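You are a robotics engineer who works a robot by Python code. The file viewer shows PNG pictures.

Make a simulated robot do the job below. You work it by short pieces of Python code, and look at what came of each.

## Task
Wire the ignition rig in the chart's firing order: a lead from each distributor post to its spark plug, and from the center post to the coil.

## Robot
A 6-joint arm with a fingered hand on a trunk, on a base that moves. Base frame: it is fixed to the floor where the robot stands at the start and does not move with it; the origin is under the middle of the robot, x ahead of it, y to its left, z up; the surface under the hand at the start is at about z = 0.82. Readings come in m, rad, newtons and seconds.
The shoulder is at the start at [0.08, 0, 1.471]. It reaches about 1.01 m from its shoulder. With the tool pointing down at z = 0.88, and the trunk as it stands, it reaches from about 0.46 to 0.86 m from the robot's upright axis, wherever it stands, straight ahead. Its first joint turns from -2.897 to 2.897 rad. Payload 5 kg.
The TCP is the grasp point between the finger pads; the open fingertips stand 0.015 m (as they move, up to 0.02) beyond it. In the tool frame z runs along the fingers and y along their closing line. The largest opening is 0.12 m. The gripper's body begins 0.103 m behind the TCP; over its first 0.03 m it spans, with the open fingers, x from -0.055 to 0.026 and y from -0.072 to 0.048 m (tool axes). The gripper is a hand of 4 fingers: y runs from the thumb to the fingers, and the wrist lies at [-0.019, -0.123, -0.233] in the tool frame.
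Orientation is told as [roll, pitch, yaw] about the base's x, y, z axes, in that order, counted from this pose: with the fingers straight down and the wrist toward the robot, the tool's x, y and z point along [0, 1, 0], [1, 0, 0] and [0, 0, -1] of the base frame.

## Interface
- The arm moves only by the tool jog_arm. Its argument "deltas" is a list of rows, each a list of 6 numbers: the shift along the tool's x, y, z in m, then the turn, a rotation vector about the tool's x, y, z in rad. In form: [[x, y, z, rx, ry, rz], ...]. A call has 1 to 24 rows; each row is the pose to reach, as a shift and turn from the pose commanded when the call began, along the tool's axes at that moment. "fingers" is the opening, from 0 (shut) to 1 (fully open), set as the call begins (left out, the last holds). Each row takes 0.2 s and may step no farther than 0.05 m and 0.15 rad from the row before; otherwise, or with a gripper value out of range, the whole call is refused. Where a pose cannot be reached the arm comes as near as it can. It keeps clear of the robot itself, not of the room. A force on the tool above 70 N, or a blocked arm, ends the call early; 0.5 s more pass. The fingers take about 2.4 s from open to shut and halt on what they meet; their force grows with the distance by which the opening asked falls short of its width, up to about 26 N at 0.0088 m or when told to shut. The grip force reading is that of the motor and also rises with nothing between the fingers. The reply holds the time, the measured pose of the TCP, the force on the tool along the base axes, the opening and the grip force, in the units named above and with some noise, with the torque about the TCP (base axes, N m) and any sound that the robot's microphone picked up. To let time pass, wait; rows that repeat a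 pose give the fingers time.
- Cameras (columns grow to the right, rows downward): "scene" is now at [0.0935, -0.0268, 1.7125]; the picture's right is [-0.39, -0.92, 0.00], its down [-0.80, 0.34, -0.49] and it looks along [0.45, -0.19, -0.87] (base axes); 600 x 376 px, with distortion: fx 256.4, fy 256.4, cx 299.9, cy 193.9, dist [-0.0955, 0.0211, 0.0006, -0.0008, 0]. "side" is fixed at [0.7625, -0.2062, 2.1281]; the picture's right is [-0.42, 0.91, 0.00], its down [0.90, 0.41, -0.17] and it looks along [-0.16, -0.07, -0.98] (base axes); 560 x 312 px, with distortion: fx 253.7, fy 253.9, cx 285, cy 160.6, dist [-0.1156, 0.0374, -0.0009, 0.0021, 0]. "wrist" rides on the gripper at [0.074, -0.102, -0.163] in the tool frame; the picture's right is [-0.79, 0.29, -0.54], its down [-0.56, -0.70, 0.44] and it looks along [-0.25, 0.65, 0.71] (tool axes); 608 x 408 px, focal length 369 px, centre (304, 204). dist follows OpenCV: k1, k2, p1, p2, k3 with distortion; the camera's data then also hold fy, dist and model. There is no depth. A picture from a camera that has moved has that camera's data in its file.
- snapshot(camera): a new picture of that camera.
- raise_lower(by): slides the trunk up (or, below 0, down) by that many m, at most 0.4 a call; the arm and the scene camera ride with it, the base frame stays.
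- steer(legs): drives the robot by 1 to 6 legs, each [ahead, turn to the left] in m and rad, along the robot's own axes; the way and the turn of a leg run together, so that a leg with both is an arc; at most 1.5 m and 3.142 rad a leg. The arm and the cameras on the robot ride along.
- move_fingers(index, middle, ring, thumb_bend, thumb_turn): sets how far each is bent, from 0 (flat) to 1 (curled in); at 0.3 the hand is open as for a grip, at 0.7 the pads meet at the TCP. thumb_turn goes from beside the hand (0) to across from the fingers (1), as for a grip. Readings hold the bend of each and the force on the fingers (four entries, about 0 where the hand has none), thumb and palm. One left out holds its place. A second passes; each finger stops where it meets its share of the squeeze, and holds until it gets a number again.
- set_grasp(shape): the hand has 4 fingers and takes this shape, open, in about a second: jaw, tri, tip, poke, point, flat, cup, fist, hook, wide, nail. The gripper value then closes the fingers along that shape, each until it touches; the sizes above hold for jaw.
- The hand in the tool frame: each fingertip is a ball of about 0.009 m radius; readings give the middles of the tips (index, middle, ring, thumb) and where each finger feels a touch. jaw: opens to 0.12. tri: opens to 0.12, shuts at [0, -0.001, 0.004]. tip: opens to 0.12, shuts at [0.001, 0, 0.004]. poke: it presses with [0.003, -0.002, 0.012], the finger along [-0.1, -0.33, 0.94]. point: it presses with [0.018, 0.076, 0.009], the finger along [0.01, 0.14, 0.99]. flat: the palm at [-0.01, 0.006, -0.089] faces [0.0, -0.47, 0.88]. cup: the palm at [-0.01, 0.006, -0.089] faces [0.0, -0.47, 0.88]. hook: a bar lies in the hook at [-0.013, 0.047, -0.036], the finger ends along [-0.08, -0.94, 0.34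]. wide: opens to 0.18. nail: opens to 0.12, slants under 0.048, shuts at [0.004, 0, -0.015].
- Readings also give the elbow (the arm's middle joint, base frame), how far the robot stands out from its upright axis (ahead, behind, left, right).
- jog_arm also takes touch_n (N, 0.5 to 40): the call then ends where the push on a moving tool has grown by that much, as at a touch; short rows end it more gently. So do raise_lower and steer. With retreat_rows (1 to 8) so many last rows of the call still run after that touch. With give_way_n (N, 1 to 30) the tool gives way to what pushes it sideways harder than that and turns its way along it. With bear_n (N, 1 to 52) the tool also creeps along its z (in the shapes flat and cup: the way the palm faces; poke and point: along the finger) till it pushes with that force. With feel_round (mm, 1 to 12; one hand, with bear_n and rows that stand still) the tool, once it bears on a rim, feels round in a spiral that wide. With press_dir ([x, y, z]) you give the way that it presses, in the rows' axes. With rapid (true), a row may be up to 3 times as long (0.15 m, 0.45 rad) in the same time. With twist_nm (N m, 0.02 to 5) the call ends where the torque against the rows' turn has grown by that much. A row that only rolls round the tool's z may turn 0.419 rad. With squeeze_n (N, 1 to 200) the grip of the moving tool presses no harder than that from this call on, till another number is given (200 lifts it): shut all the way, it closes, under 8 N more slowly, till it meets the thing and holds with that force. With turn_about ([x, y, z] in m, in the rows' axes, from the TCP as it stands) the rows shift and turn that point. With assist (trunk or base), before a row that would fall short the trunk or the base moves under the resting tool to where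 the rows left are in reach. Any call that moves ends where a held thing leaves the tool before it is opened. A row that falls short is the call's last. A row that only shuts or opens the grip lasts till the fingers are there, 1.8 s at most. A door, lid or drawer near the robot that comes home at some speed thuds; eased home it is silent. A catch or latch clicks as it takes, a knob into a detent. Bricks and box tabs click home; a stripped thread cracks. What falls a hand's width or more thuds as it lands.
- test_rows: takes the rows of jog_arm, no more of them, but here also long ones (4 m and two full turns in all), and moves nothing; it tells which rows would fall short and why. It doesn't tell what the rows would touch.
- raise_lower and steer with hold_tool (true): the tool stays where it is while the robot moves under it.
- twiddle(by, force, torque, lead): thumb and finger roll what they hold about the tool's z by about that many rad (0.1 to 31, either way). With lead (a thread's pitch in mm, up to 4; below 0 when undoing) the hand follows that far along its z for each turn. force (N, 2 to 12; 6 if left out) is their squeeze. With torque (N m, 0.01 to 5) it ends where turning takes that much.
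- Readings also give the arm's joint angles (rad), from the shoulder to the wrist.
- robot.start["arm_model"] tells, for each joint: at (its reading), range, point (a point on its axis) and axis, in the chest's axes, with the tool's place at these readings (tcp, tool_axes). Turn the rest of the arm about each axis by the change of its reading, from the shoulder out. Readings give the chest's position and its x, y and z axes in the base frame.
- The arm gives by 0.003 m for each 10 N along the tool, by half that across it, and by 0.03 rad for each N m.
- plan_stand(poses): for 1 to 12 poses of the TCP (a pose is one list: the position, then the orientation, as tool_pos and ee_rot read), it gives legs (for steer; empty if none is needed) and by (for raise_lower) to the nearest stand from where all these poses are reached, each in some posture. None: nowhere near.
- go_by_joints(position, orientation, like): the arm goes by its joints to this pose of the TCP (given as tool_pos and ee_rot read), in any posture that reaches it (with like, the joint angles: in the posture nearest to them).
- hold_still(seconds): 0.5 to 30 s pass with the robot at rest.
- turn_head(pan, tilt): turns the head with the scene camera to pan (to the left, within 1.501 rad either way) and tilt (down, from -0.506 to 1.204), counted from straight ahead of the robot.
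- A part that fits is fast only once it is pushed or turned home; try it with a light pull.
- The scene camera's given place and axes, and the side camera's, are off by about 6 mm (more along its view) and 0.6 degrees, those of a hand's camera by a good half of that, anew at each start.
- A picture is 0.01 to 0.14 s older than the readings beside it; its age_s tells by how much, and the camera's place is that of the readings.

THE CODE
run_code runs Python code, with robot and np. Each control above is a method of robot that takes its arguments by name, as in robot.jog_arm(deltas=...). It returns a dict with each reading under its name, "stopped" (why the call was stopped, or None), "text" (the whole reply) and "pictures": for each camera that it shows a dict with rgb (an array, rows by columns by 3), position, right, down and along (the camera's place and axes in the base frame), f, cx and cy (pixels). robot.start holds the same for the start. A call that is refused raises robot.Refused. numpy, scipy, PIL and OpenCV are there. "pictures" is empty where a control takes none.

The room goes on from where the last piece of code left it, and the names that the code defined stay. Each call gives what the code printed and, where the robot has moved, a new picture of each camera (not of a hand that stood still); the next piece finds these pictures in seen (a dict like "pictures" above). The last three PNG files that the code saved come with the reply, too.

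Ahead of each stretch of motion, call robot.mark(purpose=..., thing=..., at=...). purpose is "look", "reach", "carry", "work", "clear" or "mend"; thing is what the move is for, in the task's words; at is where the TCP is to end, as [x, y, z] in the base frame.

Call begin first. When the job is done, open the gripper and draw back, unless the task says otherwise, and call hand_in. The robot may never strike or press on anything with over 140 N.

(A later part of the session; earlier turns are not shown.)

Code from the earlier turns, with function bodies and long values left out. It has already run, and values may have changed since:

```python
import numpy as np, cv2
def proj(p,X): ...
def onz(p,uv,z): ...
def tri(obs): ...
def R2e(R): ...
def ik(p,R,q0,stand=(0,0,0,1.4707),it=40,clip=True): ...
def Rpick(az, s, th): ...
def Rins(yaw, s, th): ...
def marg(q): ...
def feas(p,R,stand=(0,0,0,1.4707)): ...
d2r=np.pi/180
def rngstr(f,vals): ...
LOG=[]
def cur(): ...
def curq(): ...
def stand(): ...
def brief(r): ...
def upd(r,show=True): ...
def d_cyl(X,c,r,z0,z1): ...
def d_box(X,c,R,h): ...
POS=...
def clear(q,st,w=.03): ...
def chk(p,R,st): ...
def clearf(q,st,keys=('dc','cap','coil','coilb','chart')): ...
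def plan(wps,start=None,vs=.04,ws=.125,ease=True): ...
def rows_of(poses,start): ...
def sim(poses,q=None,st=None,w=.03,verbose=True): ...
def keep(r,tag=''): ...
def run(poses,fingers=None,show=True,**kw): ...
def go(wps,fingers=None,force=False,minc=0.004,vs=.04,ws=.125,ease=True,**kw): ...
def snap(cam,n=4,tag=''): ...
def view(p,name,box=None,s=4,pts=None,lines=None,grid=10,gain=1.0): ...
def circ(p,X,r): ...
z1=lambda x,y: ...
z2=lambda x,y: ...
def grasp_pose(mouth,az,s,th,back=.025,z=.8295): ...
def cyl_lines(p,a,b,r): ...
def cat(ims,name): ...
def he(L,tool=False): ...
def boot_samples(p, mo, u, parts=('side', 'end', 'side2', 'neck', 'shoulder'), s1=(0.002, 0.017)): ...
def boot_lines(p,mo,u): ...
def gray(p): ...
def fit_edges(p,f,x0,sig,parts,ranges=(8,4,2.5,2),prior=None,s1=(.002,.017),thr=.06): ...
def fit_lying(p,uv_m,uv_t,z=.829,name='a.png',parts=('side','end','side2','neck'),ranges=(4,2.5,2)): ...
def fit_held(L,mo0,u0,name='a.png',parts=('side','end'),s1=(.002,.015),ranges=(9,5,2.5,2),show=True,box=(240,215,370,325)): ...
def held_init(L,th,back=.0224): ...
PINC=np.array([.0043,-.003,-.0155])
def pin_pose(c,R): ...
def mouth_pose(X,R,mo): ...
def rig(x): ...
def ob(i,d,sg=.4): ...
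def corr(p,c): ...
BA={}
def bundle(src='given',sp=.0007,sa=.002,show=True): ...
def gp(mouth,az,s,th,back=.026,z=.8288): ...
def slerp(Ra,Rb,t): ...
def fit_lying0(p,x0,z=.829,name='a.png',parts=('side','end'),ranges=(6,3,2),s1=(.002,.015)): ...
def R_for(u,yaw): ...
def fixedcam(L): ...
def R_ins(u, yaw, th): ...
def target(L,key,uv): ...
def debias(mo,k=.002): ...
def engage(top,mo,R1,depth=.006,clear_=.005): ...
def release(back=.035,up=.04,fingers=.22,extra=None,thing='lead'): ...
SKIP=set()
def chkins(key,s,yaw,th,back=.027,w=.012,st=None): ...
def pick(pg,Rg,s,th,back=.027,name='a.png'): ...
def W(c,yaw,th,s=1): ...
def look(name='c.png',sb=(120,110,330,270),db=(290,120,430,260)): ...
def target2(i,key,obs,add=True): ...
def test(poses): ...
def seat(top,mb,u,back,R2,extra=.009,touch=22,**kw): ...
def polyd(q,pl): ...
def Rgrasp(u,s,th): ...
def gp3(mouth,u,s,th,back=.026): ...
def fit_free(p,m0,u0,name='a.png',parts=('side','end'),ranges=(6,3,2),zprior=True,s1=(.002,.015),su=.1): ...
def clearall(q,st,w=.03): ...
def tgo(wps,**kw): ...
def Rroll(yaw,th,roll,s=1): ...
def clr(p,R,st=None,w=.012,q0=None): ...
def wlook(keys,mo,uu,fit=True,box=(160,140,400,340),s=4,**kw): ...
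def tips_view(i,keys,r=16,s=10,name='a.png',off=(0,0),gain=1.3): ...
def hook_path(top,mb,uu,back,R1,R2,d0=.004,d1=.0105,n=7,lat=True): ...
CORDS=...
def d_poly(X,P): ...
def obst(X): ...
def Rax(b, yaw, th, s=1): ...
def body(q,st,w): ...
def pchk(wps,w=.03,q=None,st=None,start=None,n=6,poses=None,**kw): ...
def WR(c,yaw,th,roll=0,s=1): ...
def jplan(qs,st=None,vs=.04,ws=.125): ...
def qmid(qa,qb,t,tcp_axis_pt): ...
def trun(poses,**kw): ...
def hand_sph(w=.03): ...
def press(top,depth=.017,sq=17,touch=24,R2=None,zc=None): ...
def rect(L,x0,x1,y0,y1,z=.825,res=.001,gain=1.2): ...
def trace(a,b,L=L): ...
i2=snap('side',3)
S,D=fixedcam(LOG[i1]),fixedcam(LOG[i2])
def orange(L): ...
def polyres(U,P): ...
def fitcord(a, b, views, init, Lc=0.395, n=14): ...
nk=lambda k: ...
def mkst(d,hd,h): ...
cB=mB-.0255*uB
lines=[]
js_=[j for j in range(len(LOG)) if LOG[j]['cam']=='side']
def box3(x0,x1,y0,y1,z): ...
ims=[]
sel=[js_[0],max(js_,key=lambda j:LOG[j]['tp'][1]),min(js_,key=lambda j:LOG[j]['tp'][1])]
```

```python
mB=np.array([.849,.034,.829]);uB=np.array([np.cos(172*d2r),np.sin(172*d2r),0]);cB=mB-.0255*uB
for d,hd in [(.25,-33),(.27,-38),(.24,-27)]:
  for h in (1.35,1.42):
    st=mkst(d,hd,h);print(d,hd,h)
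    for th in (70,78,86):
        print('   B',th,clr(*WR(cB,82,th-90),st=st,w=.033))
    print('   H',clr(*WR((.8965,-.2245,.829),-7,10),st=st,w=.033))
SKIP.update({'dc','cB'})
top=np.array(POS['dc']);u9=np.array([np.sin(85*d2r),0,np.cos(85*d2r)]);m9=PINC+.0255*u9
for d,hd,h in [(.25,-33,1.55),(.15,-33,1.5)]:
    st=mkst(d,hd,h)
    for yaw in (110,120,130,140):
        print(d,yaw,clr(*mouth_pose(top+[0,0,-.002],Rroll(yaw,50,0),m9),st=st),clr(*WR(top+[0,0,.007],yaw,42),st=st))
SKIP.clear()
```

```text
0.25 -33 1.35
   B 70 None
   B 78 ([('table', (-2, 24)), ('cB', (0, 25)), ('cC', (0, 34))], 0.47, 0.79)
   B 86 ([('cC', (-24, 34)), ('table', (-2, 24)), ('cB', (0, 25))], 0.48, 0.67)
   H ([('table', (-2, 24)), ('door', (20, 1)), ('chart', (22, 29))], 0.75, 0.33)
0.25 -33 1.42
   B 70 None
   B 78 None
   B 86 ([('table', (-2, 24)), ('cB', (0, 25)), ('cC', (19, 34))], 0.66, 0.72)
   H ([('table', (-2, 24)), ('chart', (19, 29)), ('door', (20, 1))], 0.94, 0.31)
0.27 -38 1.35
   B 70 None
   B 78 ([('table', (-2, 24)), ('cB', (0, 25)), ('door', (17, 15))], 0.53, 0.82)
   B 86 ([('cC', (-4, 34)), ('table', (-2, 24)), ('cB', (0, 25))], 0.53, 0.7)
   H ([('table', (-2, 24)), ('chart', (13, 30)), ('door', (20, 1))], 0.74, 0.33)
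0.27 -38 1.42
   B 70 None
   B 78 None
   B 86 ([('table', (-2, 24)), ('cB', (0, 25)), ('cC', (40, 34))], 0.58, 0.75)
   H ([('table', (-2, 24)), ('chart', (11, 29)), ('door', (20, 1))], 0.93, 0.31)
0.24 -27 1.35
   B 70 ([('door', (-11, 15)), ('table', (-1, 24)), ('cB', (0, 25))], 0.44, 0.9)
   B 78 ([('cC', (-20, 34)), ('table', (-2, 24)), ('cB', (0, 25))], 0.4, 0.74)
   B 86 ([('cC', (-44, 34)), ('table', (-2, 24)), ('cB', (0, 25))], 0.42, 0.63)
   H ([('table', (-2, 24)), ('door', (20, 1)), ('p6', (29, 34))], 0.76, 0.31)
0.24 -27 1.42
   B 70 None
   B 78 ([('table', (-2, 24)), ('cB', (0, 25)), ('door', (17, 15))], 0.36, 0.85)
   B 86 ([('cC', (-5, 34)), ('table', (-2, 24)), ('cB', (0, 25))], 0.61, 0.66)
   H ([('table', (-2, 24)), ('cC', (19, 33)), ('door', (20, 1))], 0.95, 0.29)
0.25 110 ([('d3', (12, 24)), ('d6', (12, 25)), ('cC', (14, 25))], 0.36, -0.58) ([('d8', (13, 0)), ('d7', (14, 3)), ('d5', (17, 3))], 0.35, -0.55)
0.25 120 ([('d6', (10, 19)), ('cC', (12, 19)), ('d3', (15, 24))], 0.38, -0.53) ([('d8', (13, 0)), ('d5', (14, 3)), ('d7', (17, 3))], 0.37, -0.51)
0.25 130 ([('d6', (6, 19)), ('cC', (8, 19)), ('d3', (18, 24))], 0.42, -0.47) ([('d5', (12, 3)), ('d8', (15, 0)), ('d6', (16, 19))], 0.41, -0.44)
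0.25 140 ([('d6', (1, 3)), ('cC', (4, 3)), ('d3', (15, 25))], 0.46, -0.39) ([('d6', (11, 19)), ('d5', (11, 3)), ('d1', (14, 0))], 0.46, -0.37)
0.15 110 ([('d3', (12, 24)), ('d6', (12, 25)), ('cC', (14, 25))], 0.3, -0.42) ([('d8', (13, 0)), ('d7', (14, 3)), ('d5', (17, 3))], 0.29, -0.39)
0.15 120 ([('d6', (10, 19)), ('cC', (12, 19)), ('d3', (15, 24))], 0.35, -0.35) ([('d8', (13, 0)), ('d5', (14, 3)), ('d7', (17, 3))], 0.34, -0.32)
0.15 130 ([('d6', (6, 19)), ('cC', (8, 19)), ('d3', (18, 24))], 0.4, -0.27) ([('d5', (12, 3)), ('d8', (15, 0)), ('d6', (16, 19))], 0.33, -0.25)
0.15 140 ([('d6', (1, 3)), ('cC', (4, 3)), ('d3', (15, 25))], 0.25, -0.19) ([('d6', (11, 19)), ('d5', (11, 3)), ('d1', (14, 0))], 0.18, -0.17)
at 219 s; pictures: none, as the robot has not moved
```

```python
wps=[WR((.56,-.185,1.035),35,4),WR((.70,-.135,1.0),66,-2)]
q=pchk(wps,n=5)
g=wps[-1];st0=stand()
for st in [(0,0,-15*d2r,st0[3]),(0,0,-35*d2r,st0[3]),mkst(.13,-35,st0[3]),mkst(.26,-35,st0[3])]: print(clr(*g,st=st,w=.03))
st=mkst(.26,-35,st0[3]);qq=feas(*g,st)
wp2=[WR((.80,-.06,.96),76,-5),WR(cB+[0,-.004,.05],82,-9),WR(cB,82,-9)]
pchk(wp2,q=qq,st=st,start=g,w=.033)
```

```text
rows 11 bad [] marg 0.03 jump 0.18 q2min 0.15 [('chart', (26, 11, 8)), ('cC', (38, 20, 2)), ('cB', (76, 1, 10)), ('p6', (92, 24, 0)), ('p2', (116, 34, 5))] qend [ 0.4   0.81  1.12  0.68 -1.87 -1.32]
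([('chart', (32, 13)), ('cB', (76, 1)), ('cC', (85, 33))], 0.14, 0.79)
([('chart', (32, 13)), ('cB', (76, 1)), ('cC', (92, 32))], 0.17, 0.8)
([('chart', (32, 13)), ('cC', (71, 33)), ('cB', (76, 1))], 0.01, 0.49)
None
rows 10 bad [0] marg 0.0 jump 1.02 q2min 0.29 [('table', (-2, 24, 9)), ('cB', (4, 25, 8)), ('cC', (9, 34, 5)), ('chart', (12, 29, 2)), ('door', (27, 15, 7)), ('p6', (68, 34, 3))] qend [-0.76  0.77  0.66  0.67 -1.41 -1.33]
at 219 s; pictures: none, as the robot has not moved
```

```python
for c,yaw,th in [((.74,-.11,.96),40,0),((.76,-.10,.95),45,0),((.76,-.10,.95),55,0),((.78,-.09,.95),50,0)]:
    g=WR(c,yaw,th);print(c,yaw,[ (lambda o:None if o is None else (o[0][0],o[1]))(clr(*g,st=st,w=.03)) for st in [st0,(0,0,-35*d2r,st0[3]),mkst(.13,-35,st0[3]),mkst(.26,-35,st0[3])]])
```

```text
(0.74, -0.11, 0.96) 40 [(('chart', (36, 14)), 0.45), (('chart', (36, 14)), 0.49), (('chart', (36, 14)), 0.34), (('chart', (36, 14)), 0.28)]
(0.76, -0.1, 0.95) 45 [(('chart', (29, 15)), 0.5), (('chart', (29, 15)), 0.54), (('chart', (29, 15)), 0.36), (('chart', (29, 15)), 0.3)]
(0.76, -0.1, 0.95) 55 [(('chart', (26, 15)), 0.45), (('chart', (26, 15)), 0.49), (('chart', (26, 15)), 0.31), (('chart', (20, 27)), 0.24)]
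(0.78, -0.09, 0.95) 50 [(('cC', (34, 32)), 0.53), (('chart', (37, 15)), 0.58), (('cC', (25, 33)), 0.37), (('chart', (26, 27)), 0.3)]
at 219 s; pictures: none, as the robot has not moved
```

```python
g=WR((.765,-.09,.955),50,0)
wps=[WR((.56,-.185,1.03),25,5),WR((.68,-.14,.99),42,0),g]
pchk(wps,n=5)
robot.mark(purpose='reach',thing='free boot of the coil lead',at=WR(cB,82,-9)[0].tolist())
r=tgo(wps,fingers=.3,force=True)
r=upd(robot.steer(legs=[[0,-35*d2r],[.258,0]],hold_tool=True))
print(r['text'])
r=upd(robot.turn_head(pan=.62,tilt=1.08))
i=snap('wrist',1);view(LOG[i]['p'],'a.png',(0,0,608,408),1.5,grid=40)
i1,i2=look(sb=(150,40,450,330),db=(260,100,420,270))
```

```text
rows 11 bad [] marg 0.05 jump 0.16 q2min 0.17 [('chart', (32, 11, 6)), ('cC', (35, 32, 10)), ('cB', (49, 1, 10)), ('p6', (92, 24, 0)), ('p2', (109, 34, 4))] qend [ 0.3   0.79  1.01  0.59 -1.53 -1.12]
rows 11 bad [] margin 0.05 jump 0.16 clear (0.029, 'cC', 'arm', 10) qend [ 0.3   0.79  1.01  0.59 -1.53 -1.12]
t 221.8 stop None p [0.768, -0.0907, 0.9398] e [-0.001, 0.003, 0.874] F [0.5, 0.0, 0.4] w 0.0361 g 0.0 q [0.304, 0.787, 0.0, 1.026, 0.588, -1.541, -1.114] h 1.3895
   | joints allow a turn about the tool's z of: [2.793, -0.349]
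t 232.5 stop None p [0.7654, -0.0888, 0.9385] e [0.005, 0.0, 0.874] F [0.8, -1.0, 0.0] w 0.0361 g 0.1 q [-0.592, 0.229, 0.0, 1.977, 0.496, -1.74, -0.682] h 1.3901
t: 232.5
tool_pos: [0.7654, -0.0888, 0.9385]
ee_rot: [0.005, 0.0, 0.874]
wrist_force: [0.8, -1.0, 0.0]
ft_torque: [-0.03, 0.0, -0.04]
gripper_width: 0.0361
grasp_force: 0.1
shape: nail
bend: [0.7, 0.93, 0.95, 0.48, 1.0]
finger forces: [0.0, 0.1, 0.0, 0.0, 0.0, 0.1]
fingertips: [[0.0035, 0.0276, -0.0149], [-0.0114, -0.0044, -0.0551], [-0.033, -0.0079, -0.0652], [0.0031, -0.0275, -0.0167]]
joint angles: [-0.592, 0.229, 0.0, 1.977, 0.496, -1.74, -0.682]
elbow: [0.4054, -0.1921, 1.0018]
trunk travel left (down, up): [-0.668, 0.172]
robot x, y, heading: [0.2112, -0.1443, -0.609]
stands out: [0.493, 0.296, 0.44, 0.338]
chest position: [0.2101, -0.1442, 1.3901]
chest axes: [[0.8221, -0.5693, 0.0003], [0.5693, 0.8221, -0.0001], [-0.0001, 0.0002, 1.0]]
head pan, tilt: [-0.4, 1.059]
t 234.2 stop None p [0.7656, -0.089, 0.9385] e [0.005, 0.0, 0.874] F [1.1, 0.2, 0.9] w 0.0361 g 0.0 q [-0.592, 0.23, 0.0, 1.977, 0.496, -1.74, -0.682] h 1.3901
at 234 s; pictures: scene, wrist, side, a.png, c.png
```

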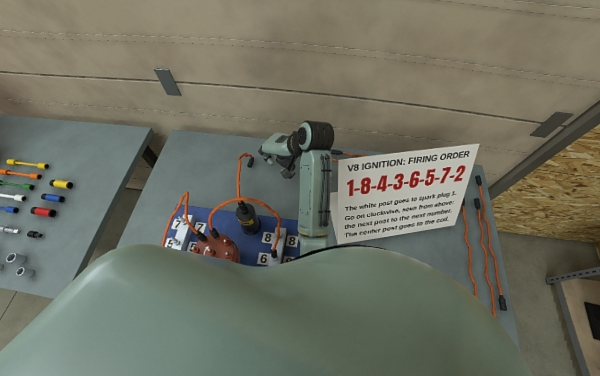

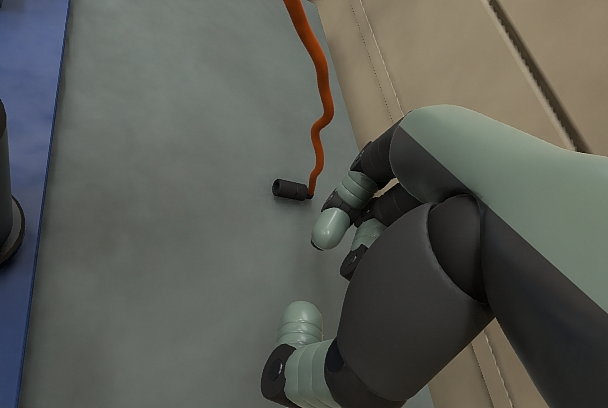

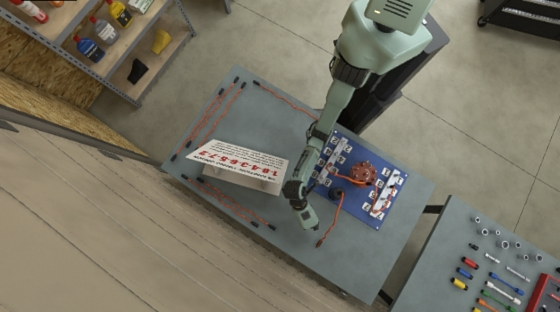

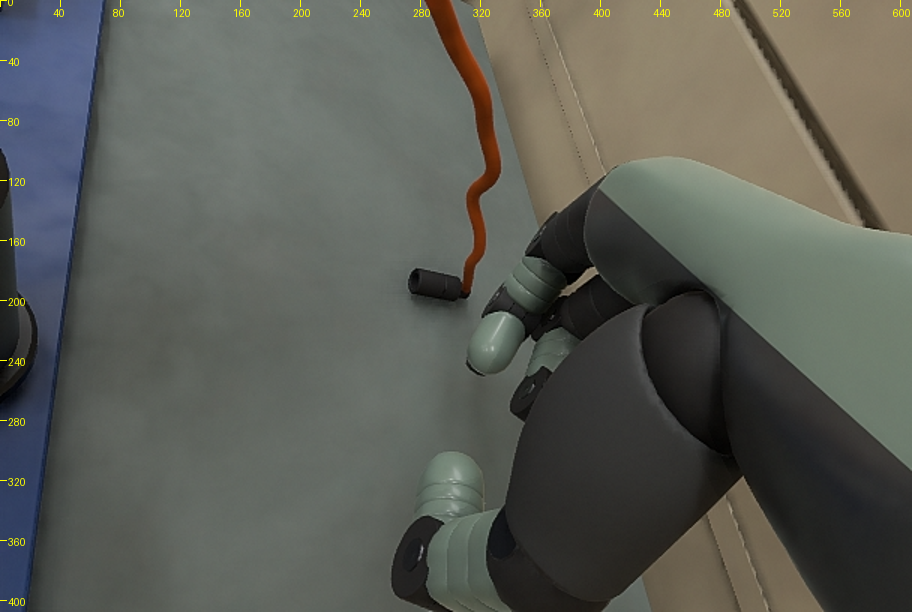

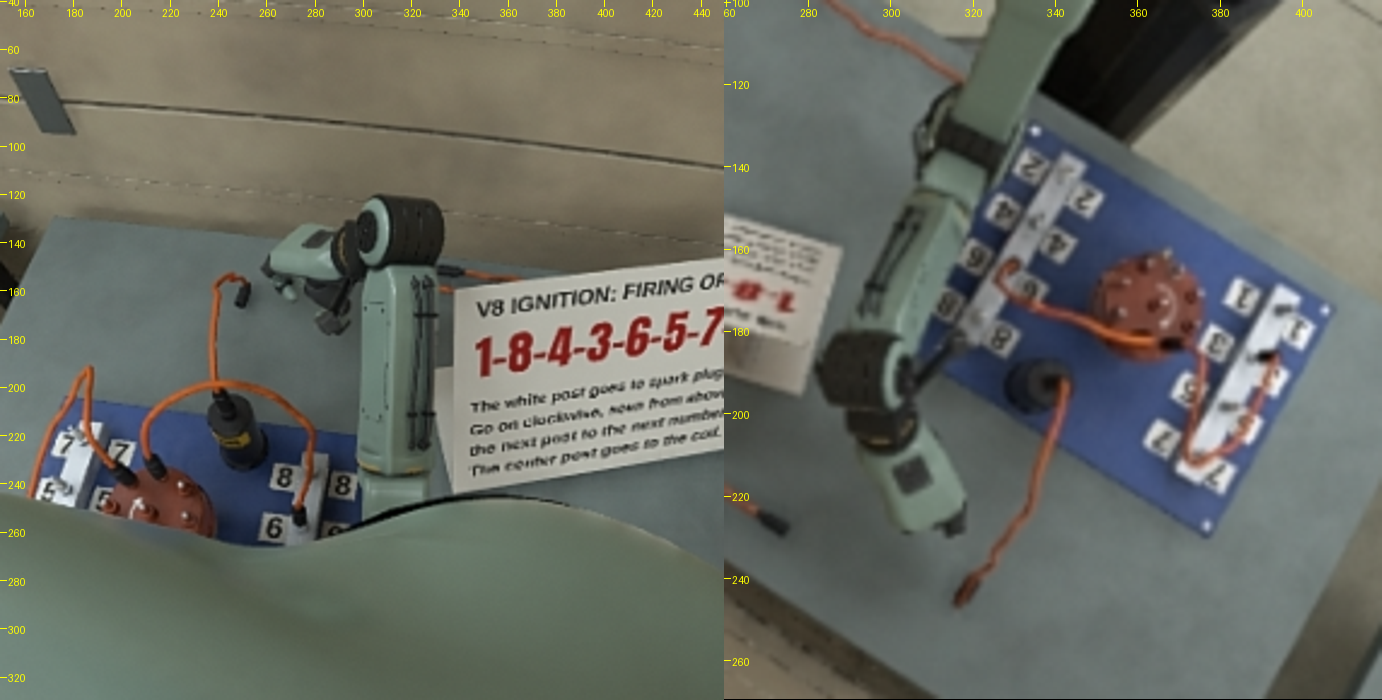

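```python
pw=he(LOG[i]);D=fixedcam(LOG[i2])
a=onz(pw,(276.5,187),.831);b_=onz(pw,(309,196),.828);print(a,b_,np.linalg.norm(a-b_))
mB,uB=fit_free(pw,a,a-b_,name='a.png',ranges=(4,2.5,2),su=.15,parts=('side','side2','end'))
view(LOG[i2]['p'],'b.png',(300,228,335,258),18,grid=5,lines=boot_lines(D,mB,uB),gain=1.3)
CB=fitcord(nk('coil'),mB-.04*uB,[(D,[(342,193),(341,200),(337,210),(334.5,221),(329,230),(325,237),(320,241),(316.5,246)]),
  (pw,[(311,193),(313,178),(320,163),(319,148),(315,131),(328,117),(323,88),(318,58),(303,32),(292,0),(255,-90),(180,-190),(90,-230),(30,-210)])][:1]+[(fixedcam(LOG[i1]),[(241,200),(238,190),(238.5,172),(239,158),(243,153),(248,154),(251,157)])],CORDS['B'][1:-1])
print(CB.round(3));CORDS['B']=CB
view(LOG[i]['p'],'c.png',(200,0,400,240),3,lines=[proj(pw,CB)])
```

```text
[0.8479 0.0301 0.831 ] [0.8882 0.0211 0.828 ] 0.041396607587811905
mouth [0.848  0.0298 0.8318] az 172.2 pitch -5.8 (35, 35, 0.23)
cost 4.2
[[0.611 0.002 1.004]
 [0.636 0.008 1.02 ]
 [0.664 0.009 1.032]
 [0.693 0.01  1.038]
 [0.723 0.014 1.035]
 [0.75  0.017 1.023]
 [0.774 0.018 1.005]
 [0.795 0.02  0.983]
 [0.812 0.022 0.959]
 [0.829 0.022 0.933]
 [0.844 0.021 0.907]
 [0.858 0.021 0.881]
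 [0.873 0.023 0.854]
 [0.887 0.024 0.828]]
at 234 s; pictures: a.png, b.png, c.png
```

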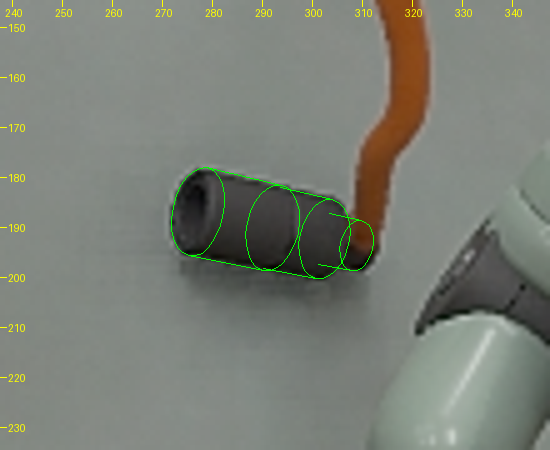

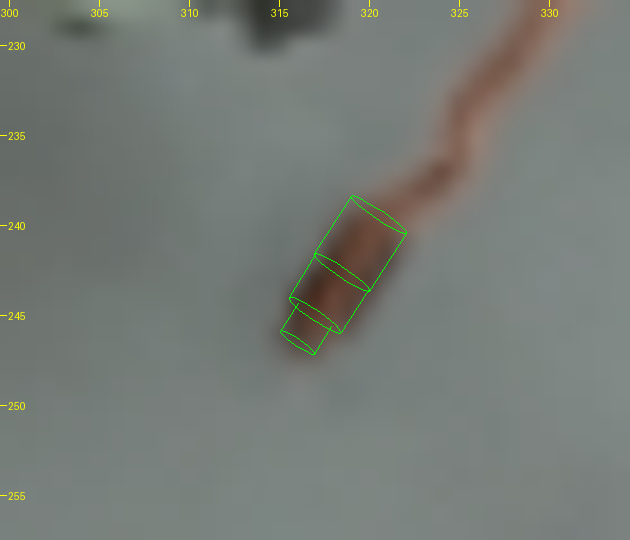

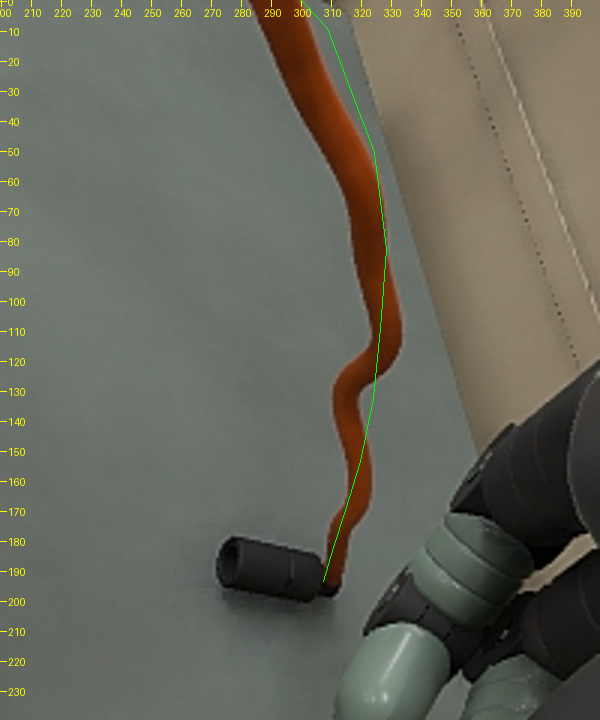

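```python
sc=[j for j in range(len(LOG)) if LOG[j]['cam']=='scene'];print(sc[-4:],[LOG[j]['t'] for j in sc[-4:]])
ja,jb=sc[-2],sc[-1]
cat([view(LOG[ja]['p'],None,(80,70,130,120),9,grid=10),view(LOG[jb]['p'],None,(142,57,192,107),9,grid=10),view(LOG[ja]['p'],None,(405,20,455,70),9,grid=10),view(LOG[jb]['p'],None,(525,100,575,150),9,grid=10)],'a.png')
```

```text
[133, 138, 140, 143] [212.1, 219.3, 219.3, 234.2]
at 234 s; pictures: a.png
```

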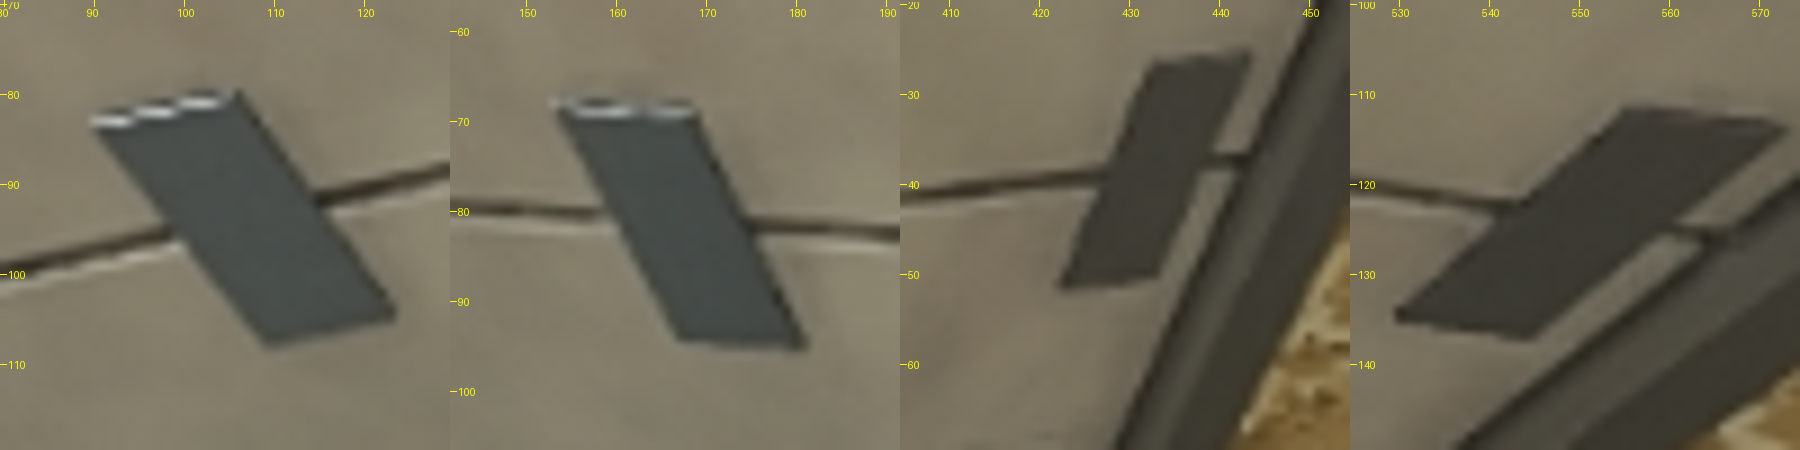

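```python
Sa,Sb=fixedcam(LOG[ja]),fixedcam(LOG[jb]);n_=np.array([np.cos(-7.8*d2r),np.sin(-7.8*d2r),0])
for a,b in [((89.8,83.7),(152.8,69)),((106,80.5),(169,69.7)),((109.3,108.3),(167,94.3)),((123.7,105),(181.3,95.3)),((432,26.7),(555.3,111.3)),((443.7,25.3),(573.3,113.5)),((421.8,51.8),(529.3,135)),((433,50.3),(544.5,137.3))]:
    X,e=tri([(Sa,a),(Sb,b)]);print(X.round(3),np.round(e,4),'beyond model',round((X-[1.07,.38,0])@n_,3))
# table's far edge and door in the wrist picture
for uv in [(316,0),(335,80),(357,150)]: X=onz(pw,uv,.82);print(X.round(3),round((X-[1.07,.38,0])@n_,3))
```

```text
[1.089 0.358 1.083] [0. 0.] beyond model 0.022
[1.099 0.307 1.072] [0.0005 0.0005] beyond model 0.039
[1.099 0.362 0.961] [0.0007 0.0007] beyond model 0.032
[1.099 0.307 0.956] [0.0001 0.0001] beyond model 0.039
[ 0.91  -1.     1.083] [0.0005 0.0005] beyond model 0.029
[ 0.902 -1.06   1.084] [0. 0.] beyond model 0.029
[ 0.905 -0.994  0.97 ] [0.0002 0.0002] beyond model 0.023
[ 0.895 -1.052  0.972] [0.0007 0.0007] beyond model 0.021
[1.05  0.399 0.82 ] -0.023
[1.016 0.217 0.82 ] -0.032
[1.003 0.093 0.82 ] -0.028
at 234 s; pictures: none, as the robot has not moved
```

```python
_obst2=obst
def obst(X):
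    o=_obst2(X);o['door']=o['door']+.022;return o
cB=mB-.0255*uB;print(cB)
gB=WR((cB[0],cB[1],.8292),82,-11)
pre=WR(cB+[.011,-.002,.024],82,-9)
wps=[WR((.85,-.045,.915),70,-3),WR(cB+[.022,-.008,.052],80,-6),pre]
pchk(wps+[gB],w=.033,n=6)
r=tgo(wps,force=True,vs=.03,fingers=.28)
i=snap('wrist',1);pw=he(LOG[i])
mB,uB=fit_free(pw,mB,uB,name='a.png',ranges=(8,4,2),su=.15,parts=('side','end'))
i2=snap('side',2);view(LOG[i2]['p'],'b.png',(270,160,370,260),7,grid=10)
```

```text
[0.8731 0.0264 0.8292]
rows 8 bad [] marg 0.28 jump 0.26 q2min 0.28 [('table', (-1, 24, 7)), ('cB', (5, 6, 7)), ('cC', (13, 34, 3)), ('chart', (20, 29, 1)), ('door', (40, 15, 5)), ('p6', (62, 34, 1))] qend [-0.74  0.82  0.56  0.68 -1.4  -1.36]
rows 9 bad [] margin 0.28 jump 0.2 clear (0.01, 'cC', 'arm', 5) qend [-0.74  0.8   0.67  0.67 -1.45 -1.32]
t 236.4 stop None p [0.8867, 0.0281, 0.8382] e [0.157, -0.002, 1.426] F [0.0, -0.2, 0.2] w 0.0344 g 0.0 q [-0.738, 0.799, 0.0, 0.684, 0.667, -1.456, -1.311] h 1.3901
   | joints allow a turn about the tool's z of: [2.618, 0.0]
mouth [0.851  0.0336 0.8287] az 167.3 pitch 2.9 (25, 25, 0.11)
at 236 s; pictures: scene, wrist, side, a.png, b.png
```

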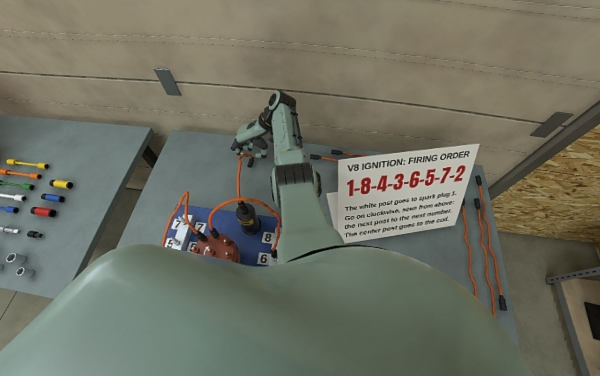

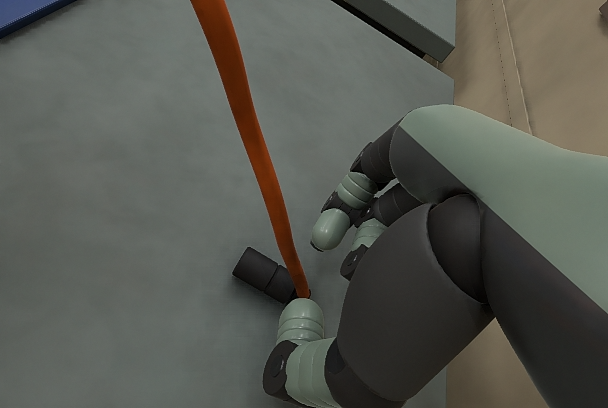

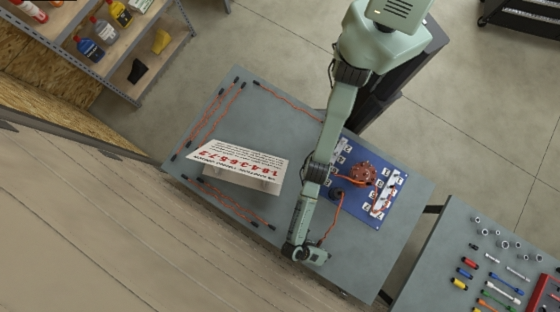

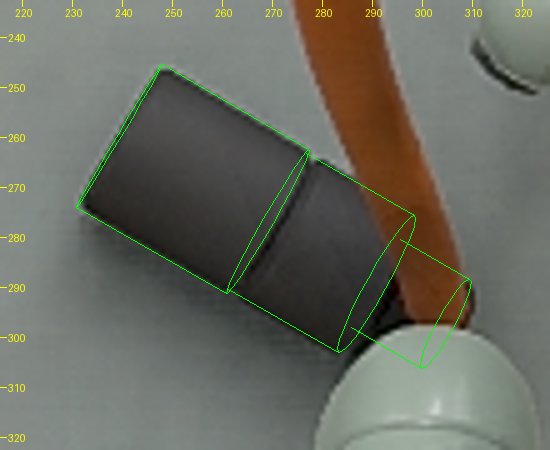

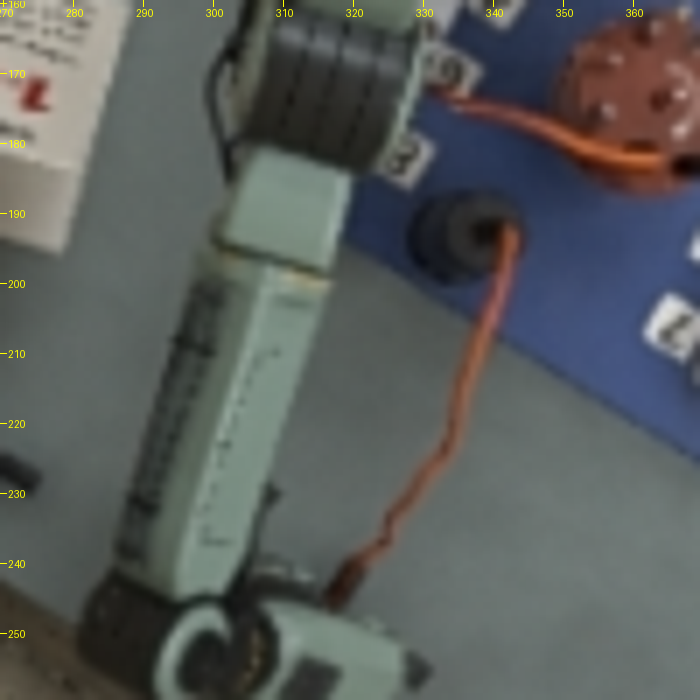

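```python
def pick2(c,Rg,th_in,sq=14,pre=None,name='a.png',s=1,**kw):
    c=np.array(c,float);g=pin_pose(np.r_[c[:2],.8335],Rg);p,R=cur()
    poses=plan(([pre] if pre else [])+[g],vs=.012,ws=.06,ease=False)+[pin_pose(np.r_[c[:2],z],Rg) for z in (.831,.8285,.826)]
    r=run(poses,touch_n=2.5,show=False)
    p,R=cur();t=p+np.array(r['fingertips'])@R.T;print('touch',bool(r['stopped']),t[[0,3]].round(4).tolist(),'F',r['wrist_force'])
    up=.0006+max(0,r['wrist_force'][2])*.0003 if r['stopped'] else 0
    r=upd(robot.jog_arm(deltas=rows_of([(p+[0,0,up],R)],cur())*1+rows_of([(p+[0,0,up],R)],cur())*4,fingers=0,squeeze_n=9))
    if r['grasp_force']<7.5: r=upd(robot.jog_arm(deltas=[[0]*6]*2,fingers=0,squeeze_n=9))
    i=snap('wrist',1,'picked')
    return fit_held(LOG[i],*held_init(LOG[i],s*th_in*d2r,.026),name,ranges=(10,5,2.5,2),**kw)[:2]
cB=mB-.0252*uB;print(cB)
Rg=Rroll(78,-12,0);print(clr(*pin_pose(cB,Rg),w=.033))
mo,uu=pick2(cB,Rg,78)
```

```text
[0.8755 0.0281 0.83  ]
([('table', (-1, 24)), ('cB', (2, 25)), ('cC', (28, 34))], 0.56, 0.8)
touch True [[0.8829, 0.0557, 0.8289], [0.8724, 0.0041, 0.8312]] F [0.2, -0.1, 1.7]
t 239.9 stop None p [0.8778, 0.0295, 0.8155] e [0.209, -0.002, 1.365] F [1.0, -0.9, -0.3] w 0.0124 g 8.8 q [-0.738, 0.801, 0.0, 0.602, 0.684, -1.396, -1.285] h 1.3901
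   | mean force: [0.29, 0.05, 0.02]
   | touch: [[0.0049, 0.0056, -0.015], -, -, [0.0033, -0.0115, -0.0167]]
   | joints allow a turn about the tool's z of: [2.443, 0.0]
held mouth [ 0.0289 -0.0038 -0.0085] u [ 0.9789 -0.0462  0.1989] th 78.5 uy -2.6 back 0.0259 off [-0.0005  0.0004  0.0024] (25, 25, 0.07)
at 240 s; pictures: scene, wrist, side, a.png
```

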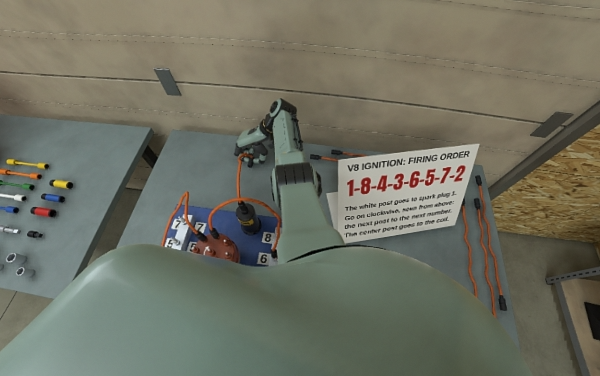

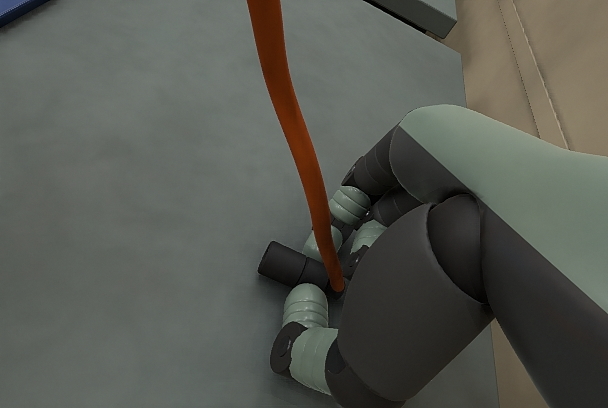

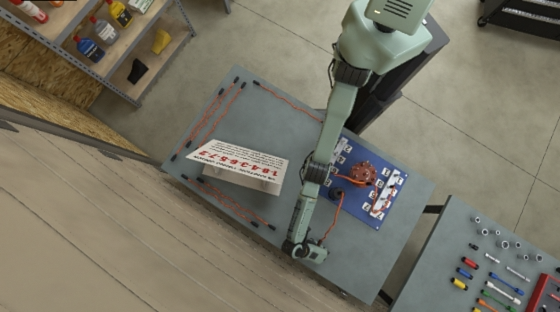

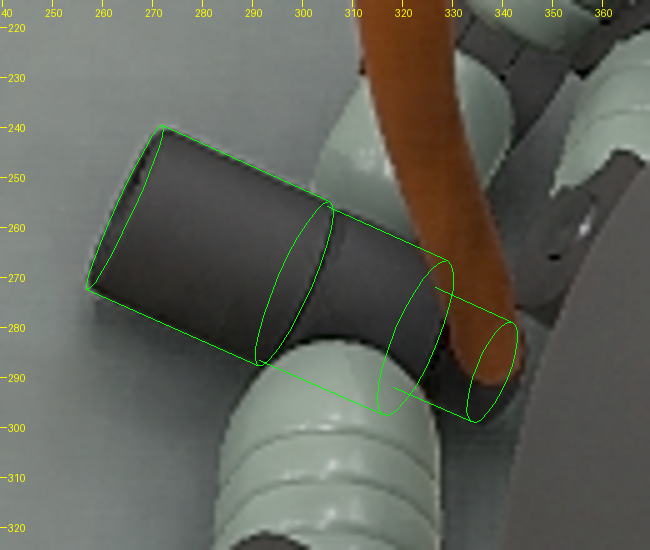

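```python
SKIP.clear();SKIP.update({'cB','dc'})
st=tuple(stand()[:3])+(1.552,);p,R=cur();s0=(p+[0,0,.162],R);q=curq()
topc=BA['he']['P']['dc']+[0,0,.0025]
R1=Rroll(124,46,0);gpre=mouth_pose(topc+[0,0,.013],R1,mo)
wps=[WR((.79,.16,1.07),92,-4),WR((.63,.25,1.125),116,5),WR((.49,.22,1.13),128,14),WR((.455,.13,1.085),126,34),gpre]
q=pchk(wps,q=q,st=st,start=s0,w=.012,n=7)
print(clr(*mouth_pose(topc+[0,0,-.003],R1,mo),st=st),clr(*WR(topc+[0,0,.007],124,40),st=st))
for d in (.18,.1):
    st2=mkst(d,-35,1.552);print(d,clr(*gpre,st=st2),feas(*gpre,st2).round(2))
```

```text
rows 19 bad [] marg 0.17 jump 0.21 q2min -0.47 [('d6', (11, 19, 18)), ('cC', (18, 19, 18)), ('d3', (22, 24, 18)), ('cA', (26, 24, 18)), ('d4', (37, 24, 18)), ('d5', (39, 3, 18)), ('d8', (40, 0, 18))] qend [-1.12 -0.47  2.22  0.79 -1.14 -2.04]
([('d6', (11, 19)), ('cC', (13, 19)), ('d3', (19, 24))], 0.39, -0.47) ([('d5', (13, 3)), ('d8', (14, 0)), ('d6', (18, 19))], 0.4, -0.45)
0.18 ([('d6', (11, 19)), ('cC', (18, 19)), ('d3', (22, 24))], 0.42, -0.35) [-0.84 -0.35  2.15  0.9  -1.38 -2.2 ]
0.1 ([('d6', (11, 19)), ('cC', (18, 19)), ('d3', (22, 24))], 0.45, -0.2) [-0.64 -0.2   2.03  0.95 -1.56 -2.29]
at 240 s; pictures: none, as the robot has not moved
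```

```python
robot.mark(purpose='carry',thing='free boot of the coil lead to the center post',at=gpre[0].tolist())
p,R=cur()
r=run([(p+[0,0,.004],R),(p+[-.001,0,.012],R)],fingers=0,squeeze_n=13)
r=upd(robot.raise_lower(by=.16))
poses=plan(wps);sub=poses[::1]
print(robot.test_rows(deltas=rows_of(sub[:24],cur()))['text'][:600])
i=snap('wrist',1);mo,uu,im=fit_held(LOG[i],mo,uu,None);cat([view(LOG[i]['p'],None,(0,0,608,408),1.5,grid=40),im],'a.png')
```

```text
t 240.8 stop None p [0.877, 0.0287, 0.8266] e [0.207, -0.002, 1.365] F [-0.7, 0.1, -0.7] w 0.0098 g 13.3 q [-0.738, 0.78, 0.0, 0.677, 0.679, -1.436, -1.25] h 1.3901
   | touch: [[0.0049, 0.0058, -0.015], -, -, [0.003, -0.0116, -0.0164]]
   | joints allow a turn about the tool's z of: [2.618, 0.0]
t 243.2 stop None p [0.8762, 0.0303, 0.9856] e [0.209, -0.002, 1.365] F [0.7, -0.1, -0.6] w 0.0098 g 12.9 q [-0.738, 0.777, 0.0, 0.688, 0.679, -1.443, -1.246] h 1.5482
   | touch: [[0.005, 0.0062, -0.0151], -, -, [0.0028, -0.0106, -0.0166]]
every row is in reach
fingertips at the last pose, as now bent (base frame): [[0.484, 0.095, 1.026], [0.469, 0.067, 1.075], [0.478, 0.07, 1.097], [0.501, 0.07, 1.03]]
held mouth [ 0.0286 -0.0048 -0.008 ] u [ 0.9723 -0.0733  0.2222] th 77.1 uy -4.2 back 0.0266 off [-0.0004  0.0006  0.0019] (25, 25, 0.16)
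at 243 s; pictures: scene, wrist, side, a.png
```

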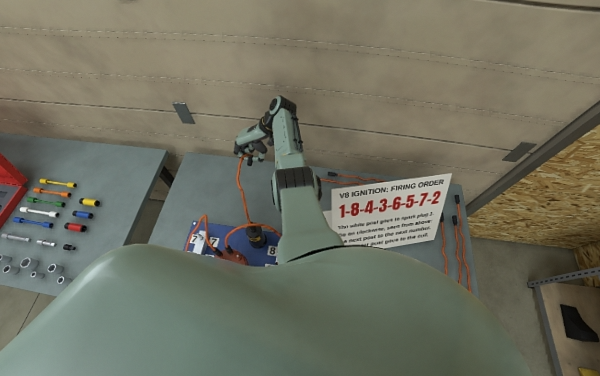

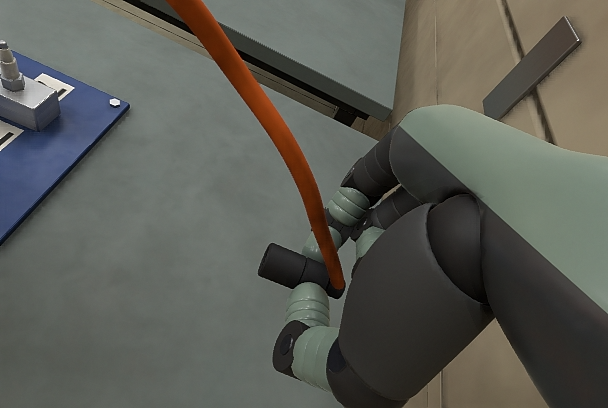

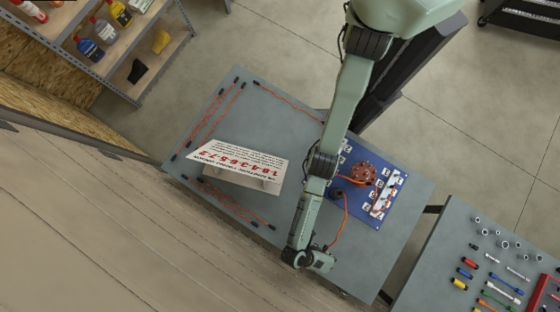

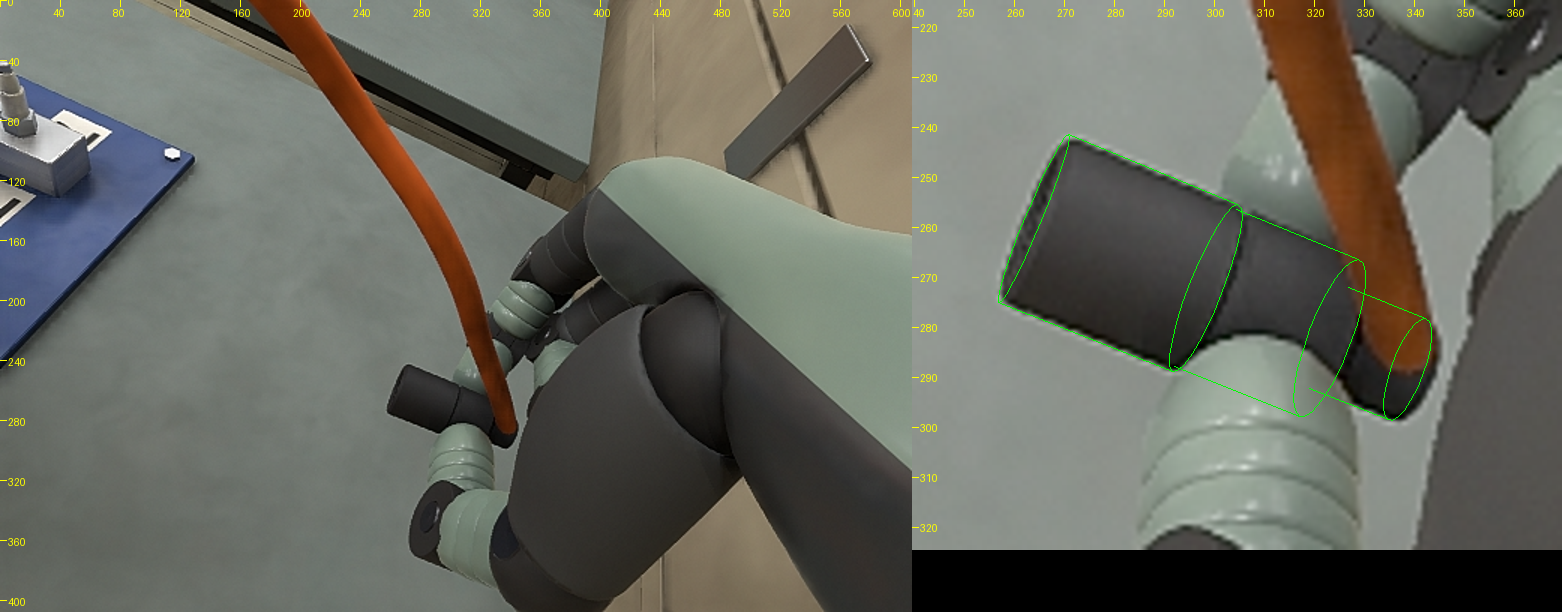

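```python
r=tgo(wps[:3],force=True,vs=.035)
i=snap('wrist',1);view(LOG[i]['p'],'a.png',(0,0,608,408),1.5,grid=40)
i1,i2=look(sb=(150,130,330,290),db=(300,120,430,250))
```

```text
rows 16 bad [] margin 0.16 jump 0.12 clear (0.056, 'door', 'wrist', 0) qend [-1.45  0.19  2.09  0.62 -1.85 -1.17]
t 247.0 stop None p [0.4943, 0.2272, 1.1151] e [-0.241, 0.004, 2.235] F [0.2, 0.2, 0.8] w 0.0077 g 13.6 q [-1.45, 0.192, 0.0, 2.086, 0.616, -1.855, -1.166] h 1.5482
   | touch: [[0.0046, 0.0053, -0.0136], -, -, [0.0035, -0.0096, -0.0158]]
   | joints allow a turn about the tool's z of: [2.618, -0.175]
at 247 s; pictures: scene, wrist, side, a.png, c.png
```

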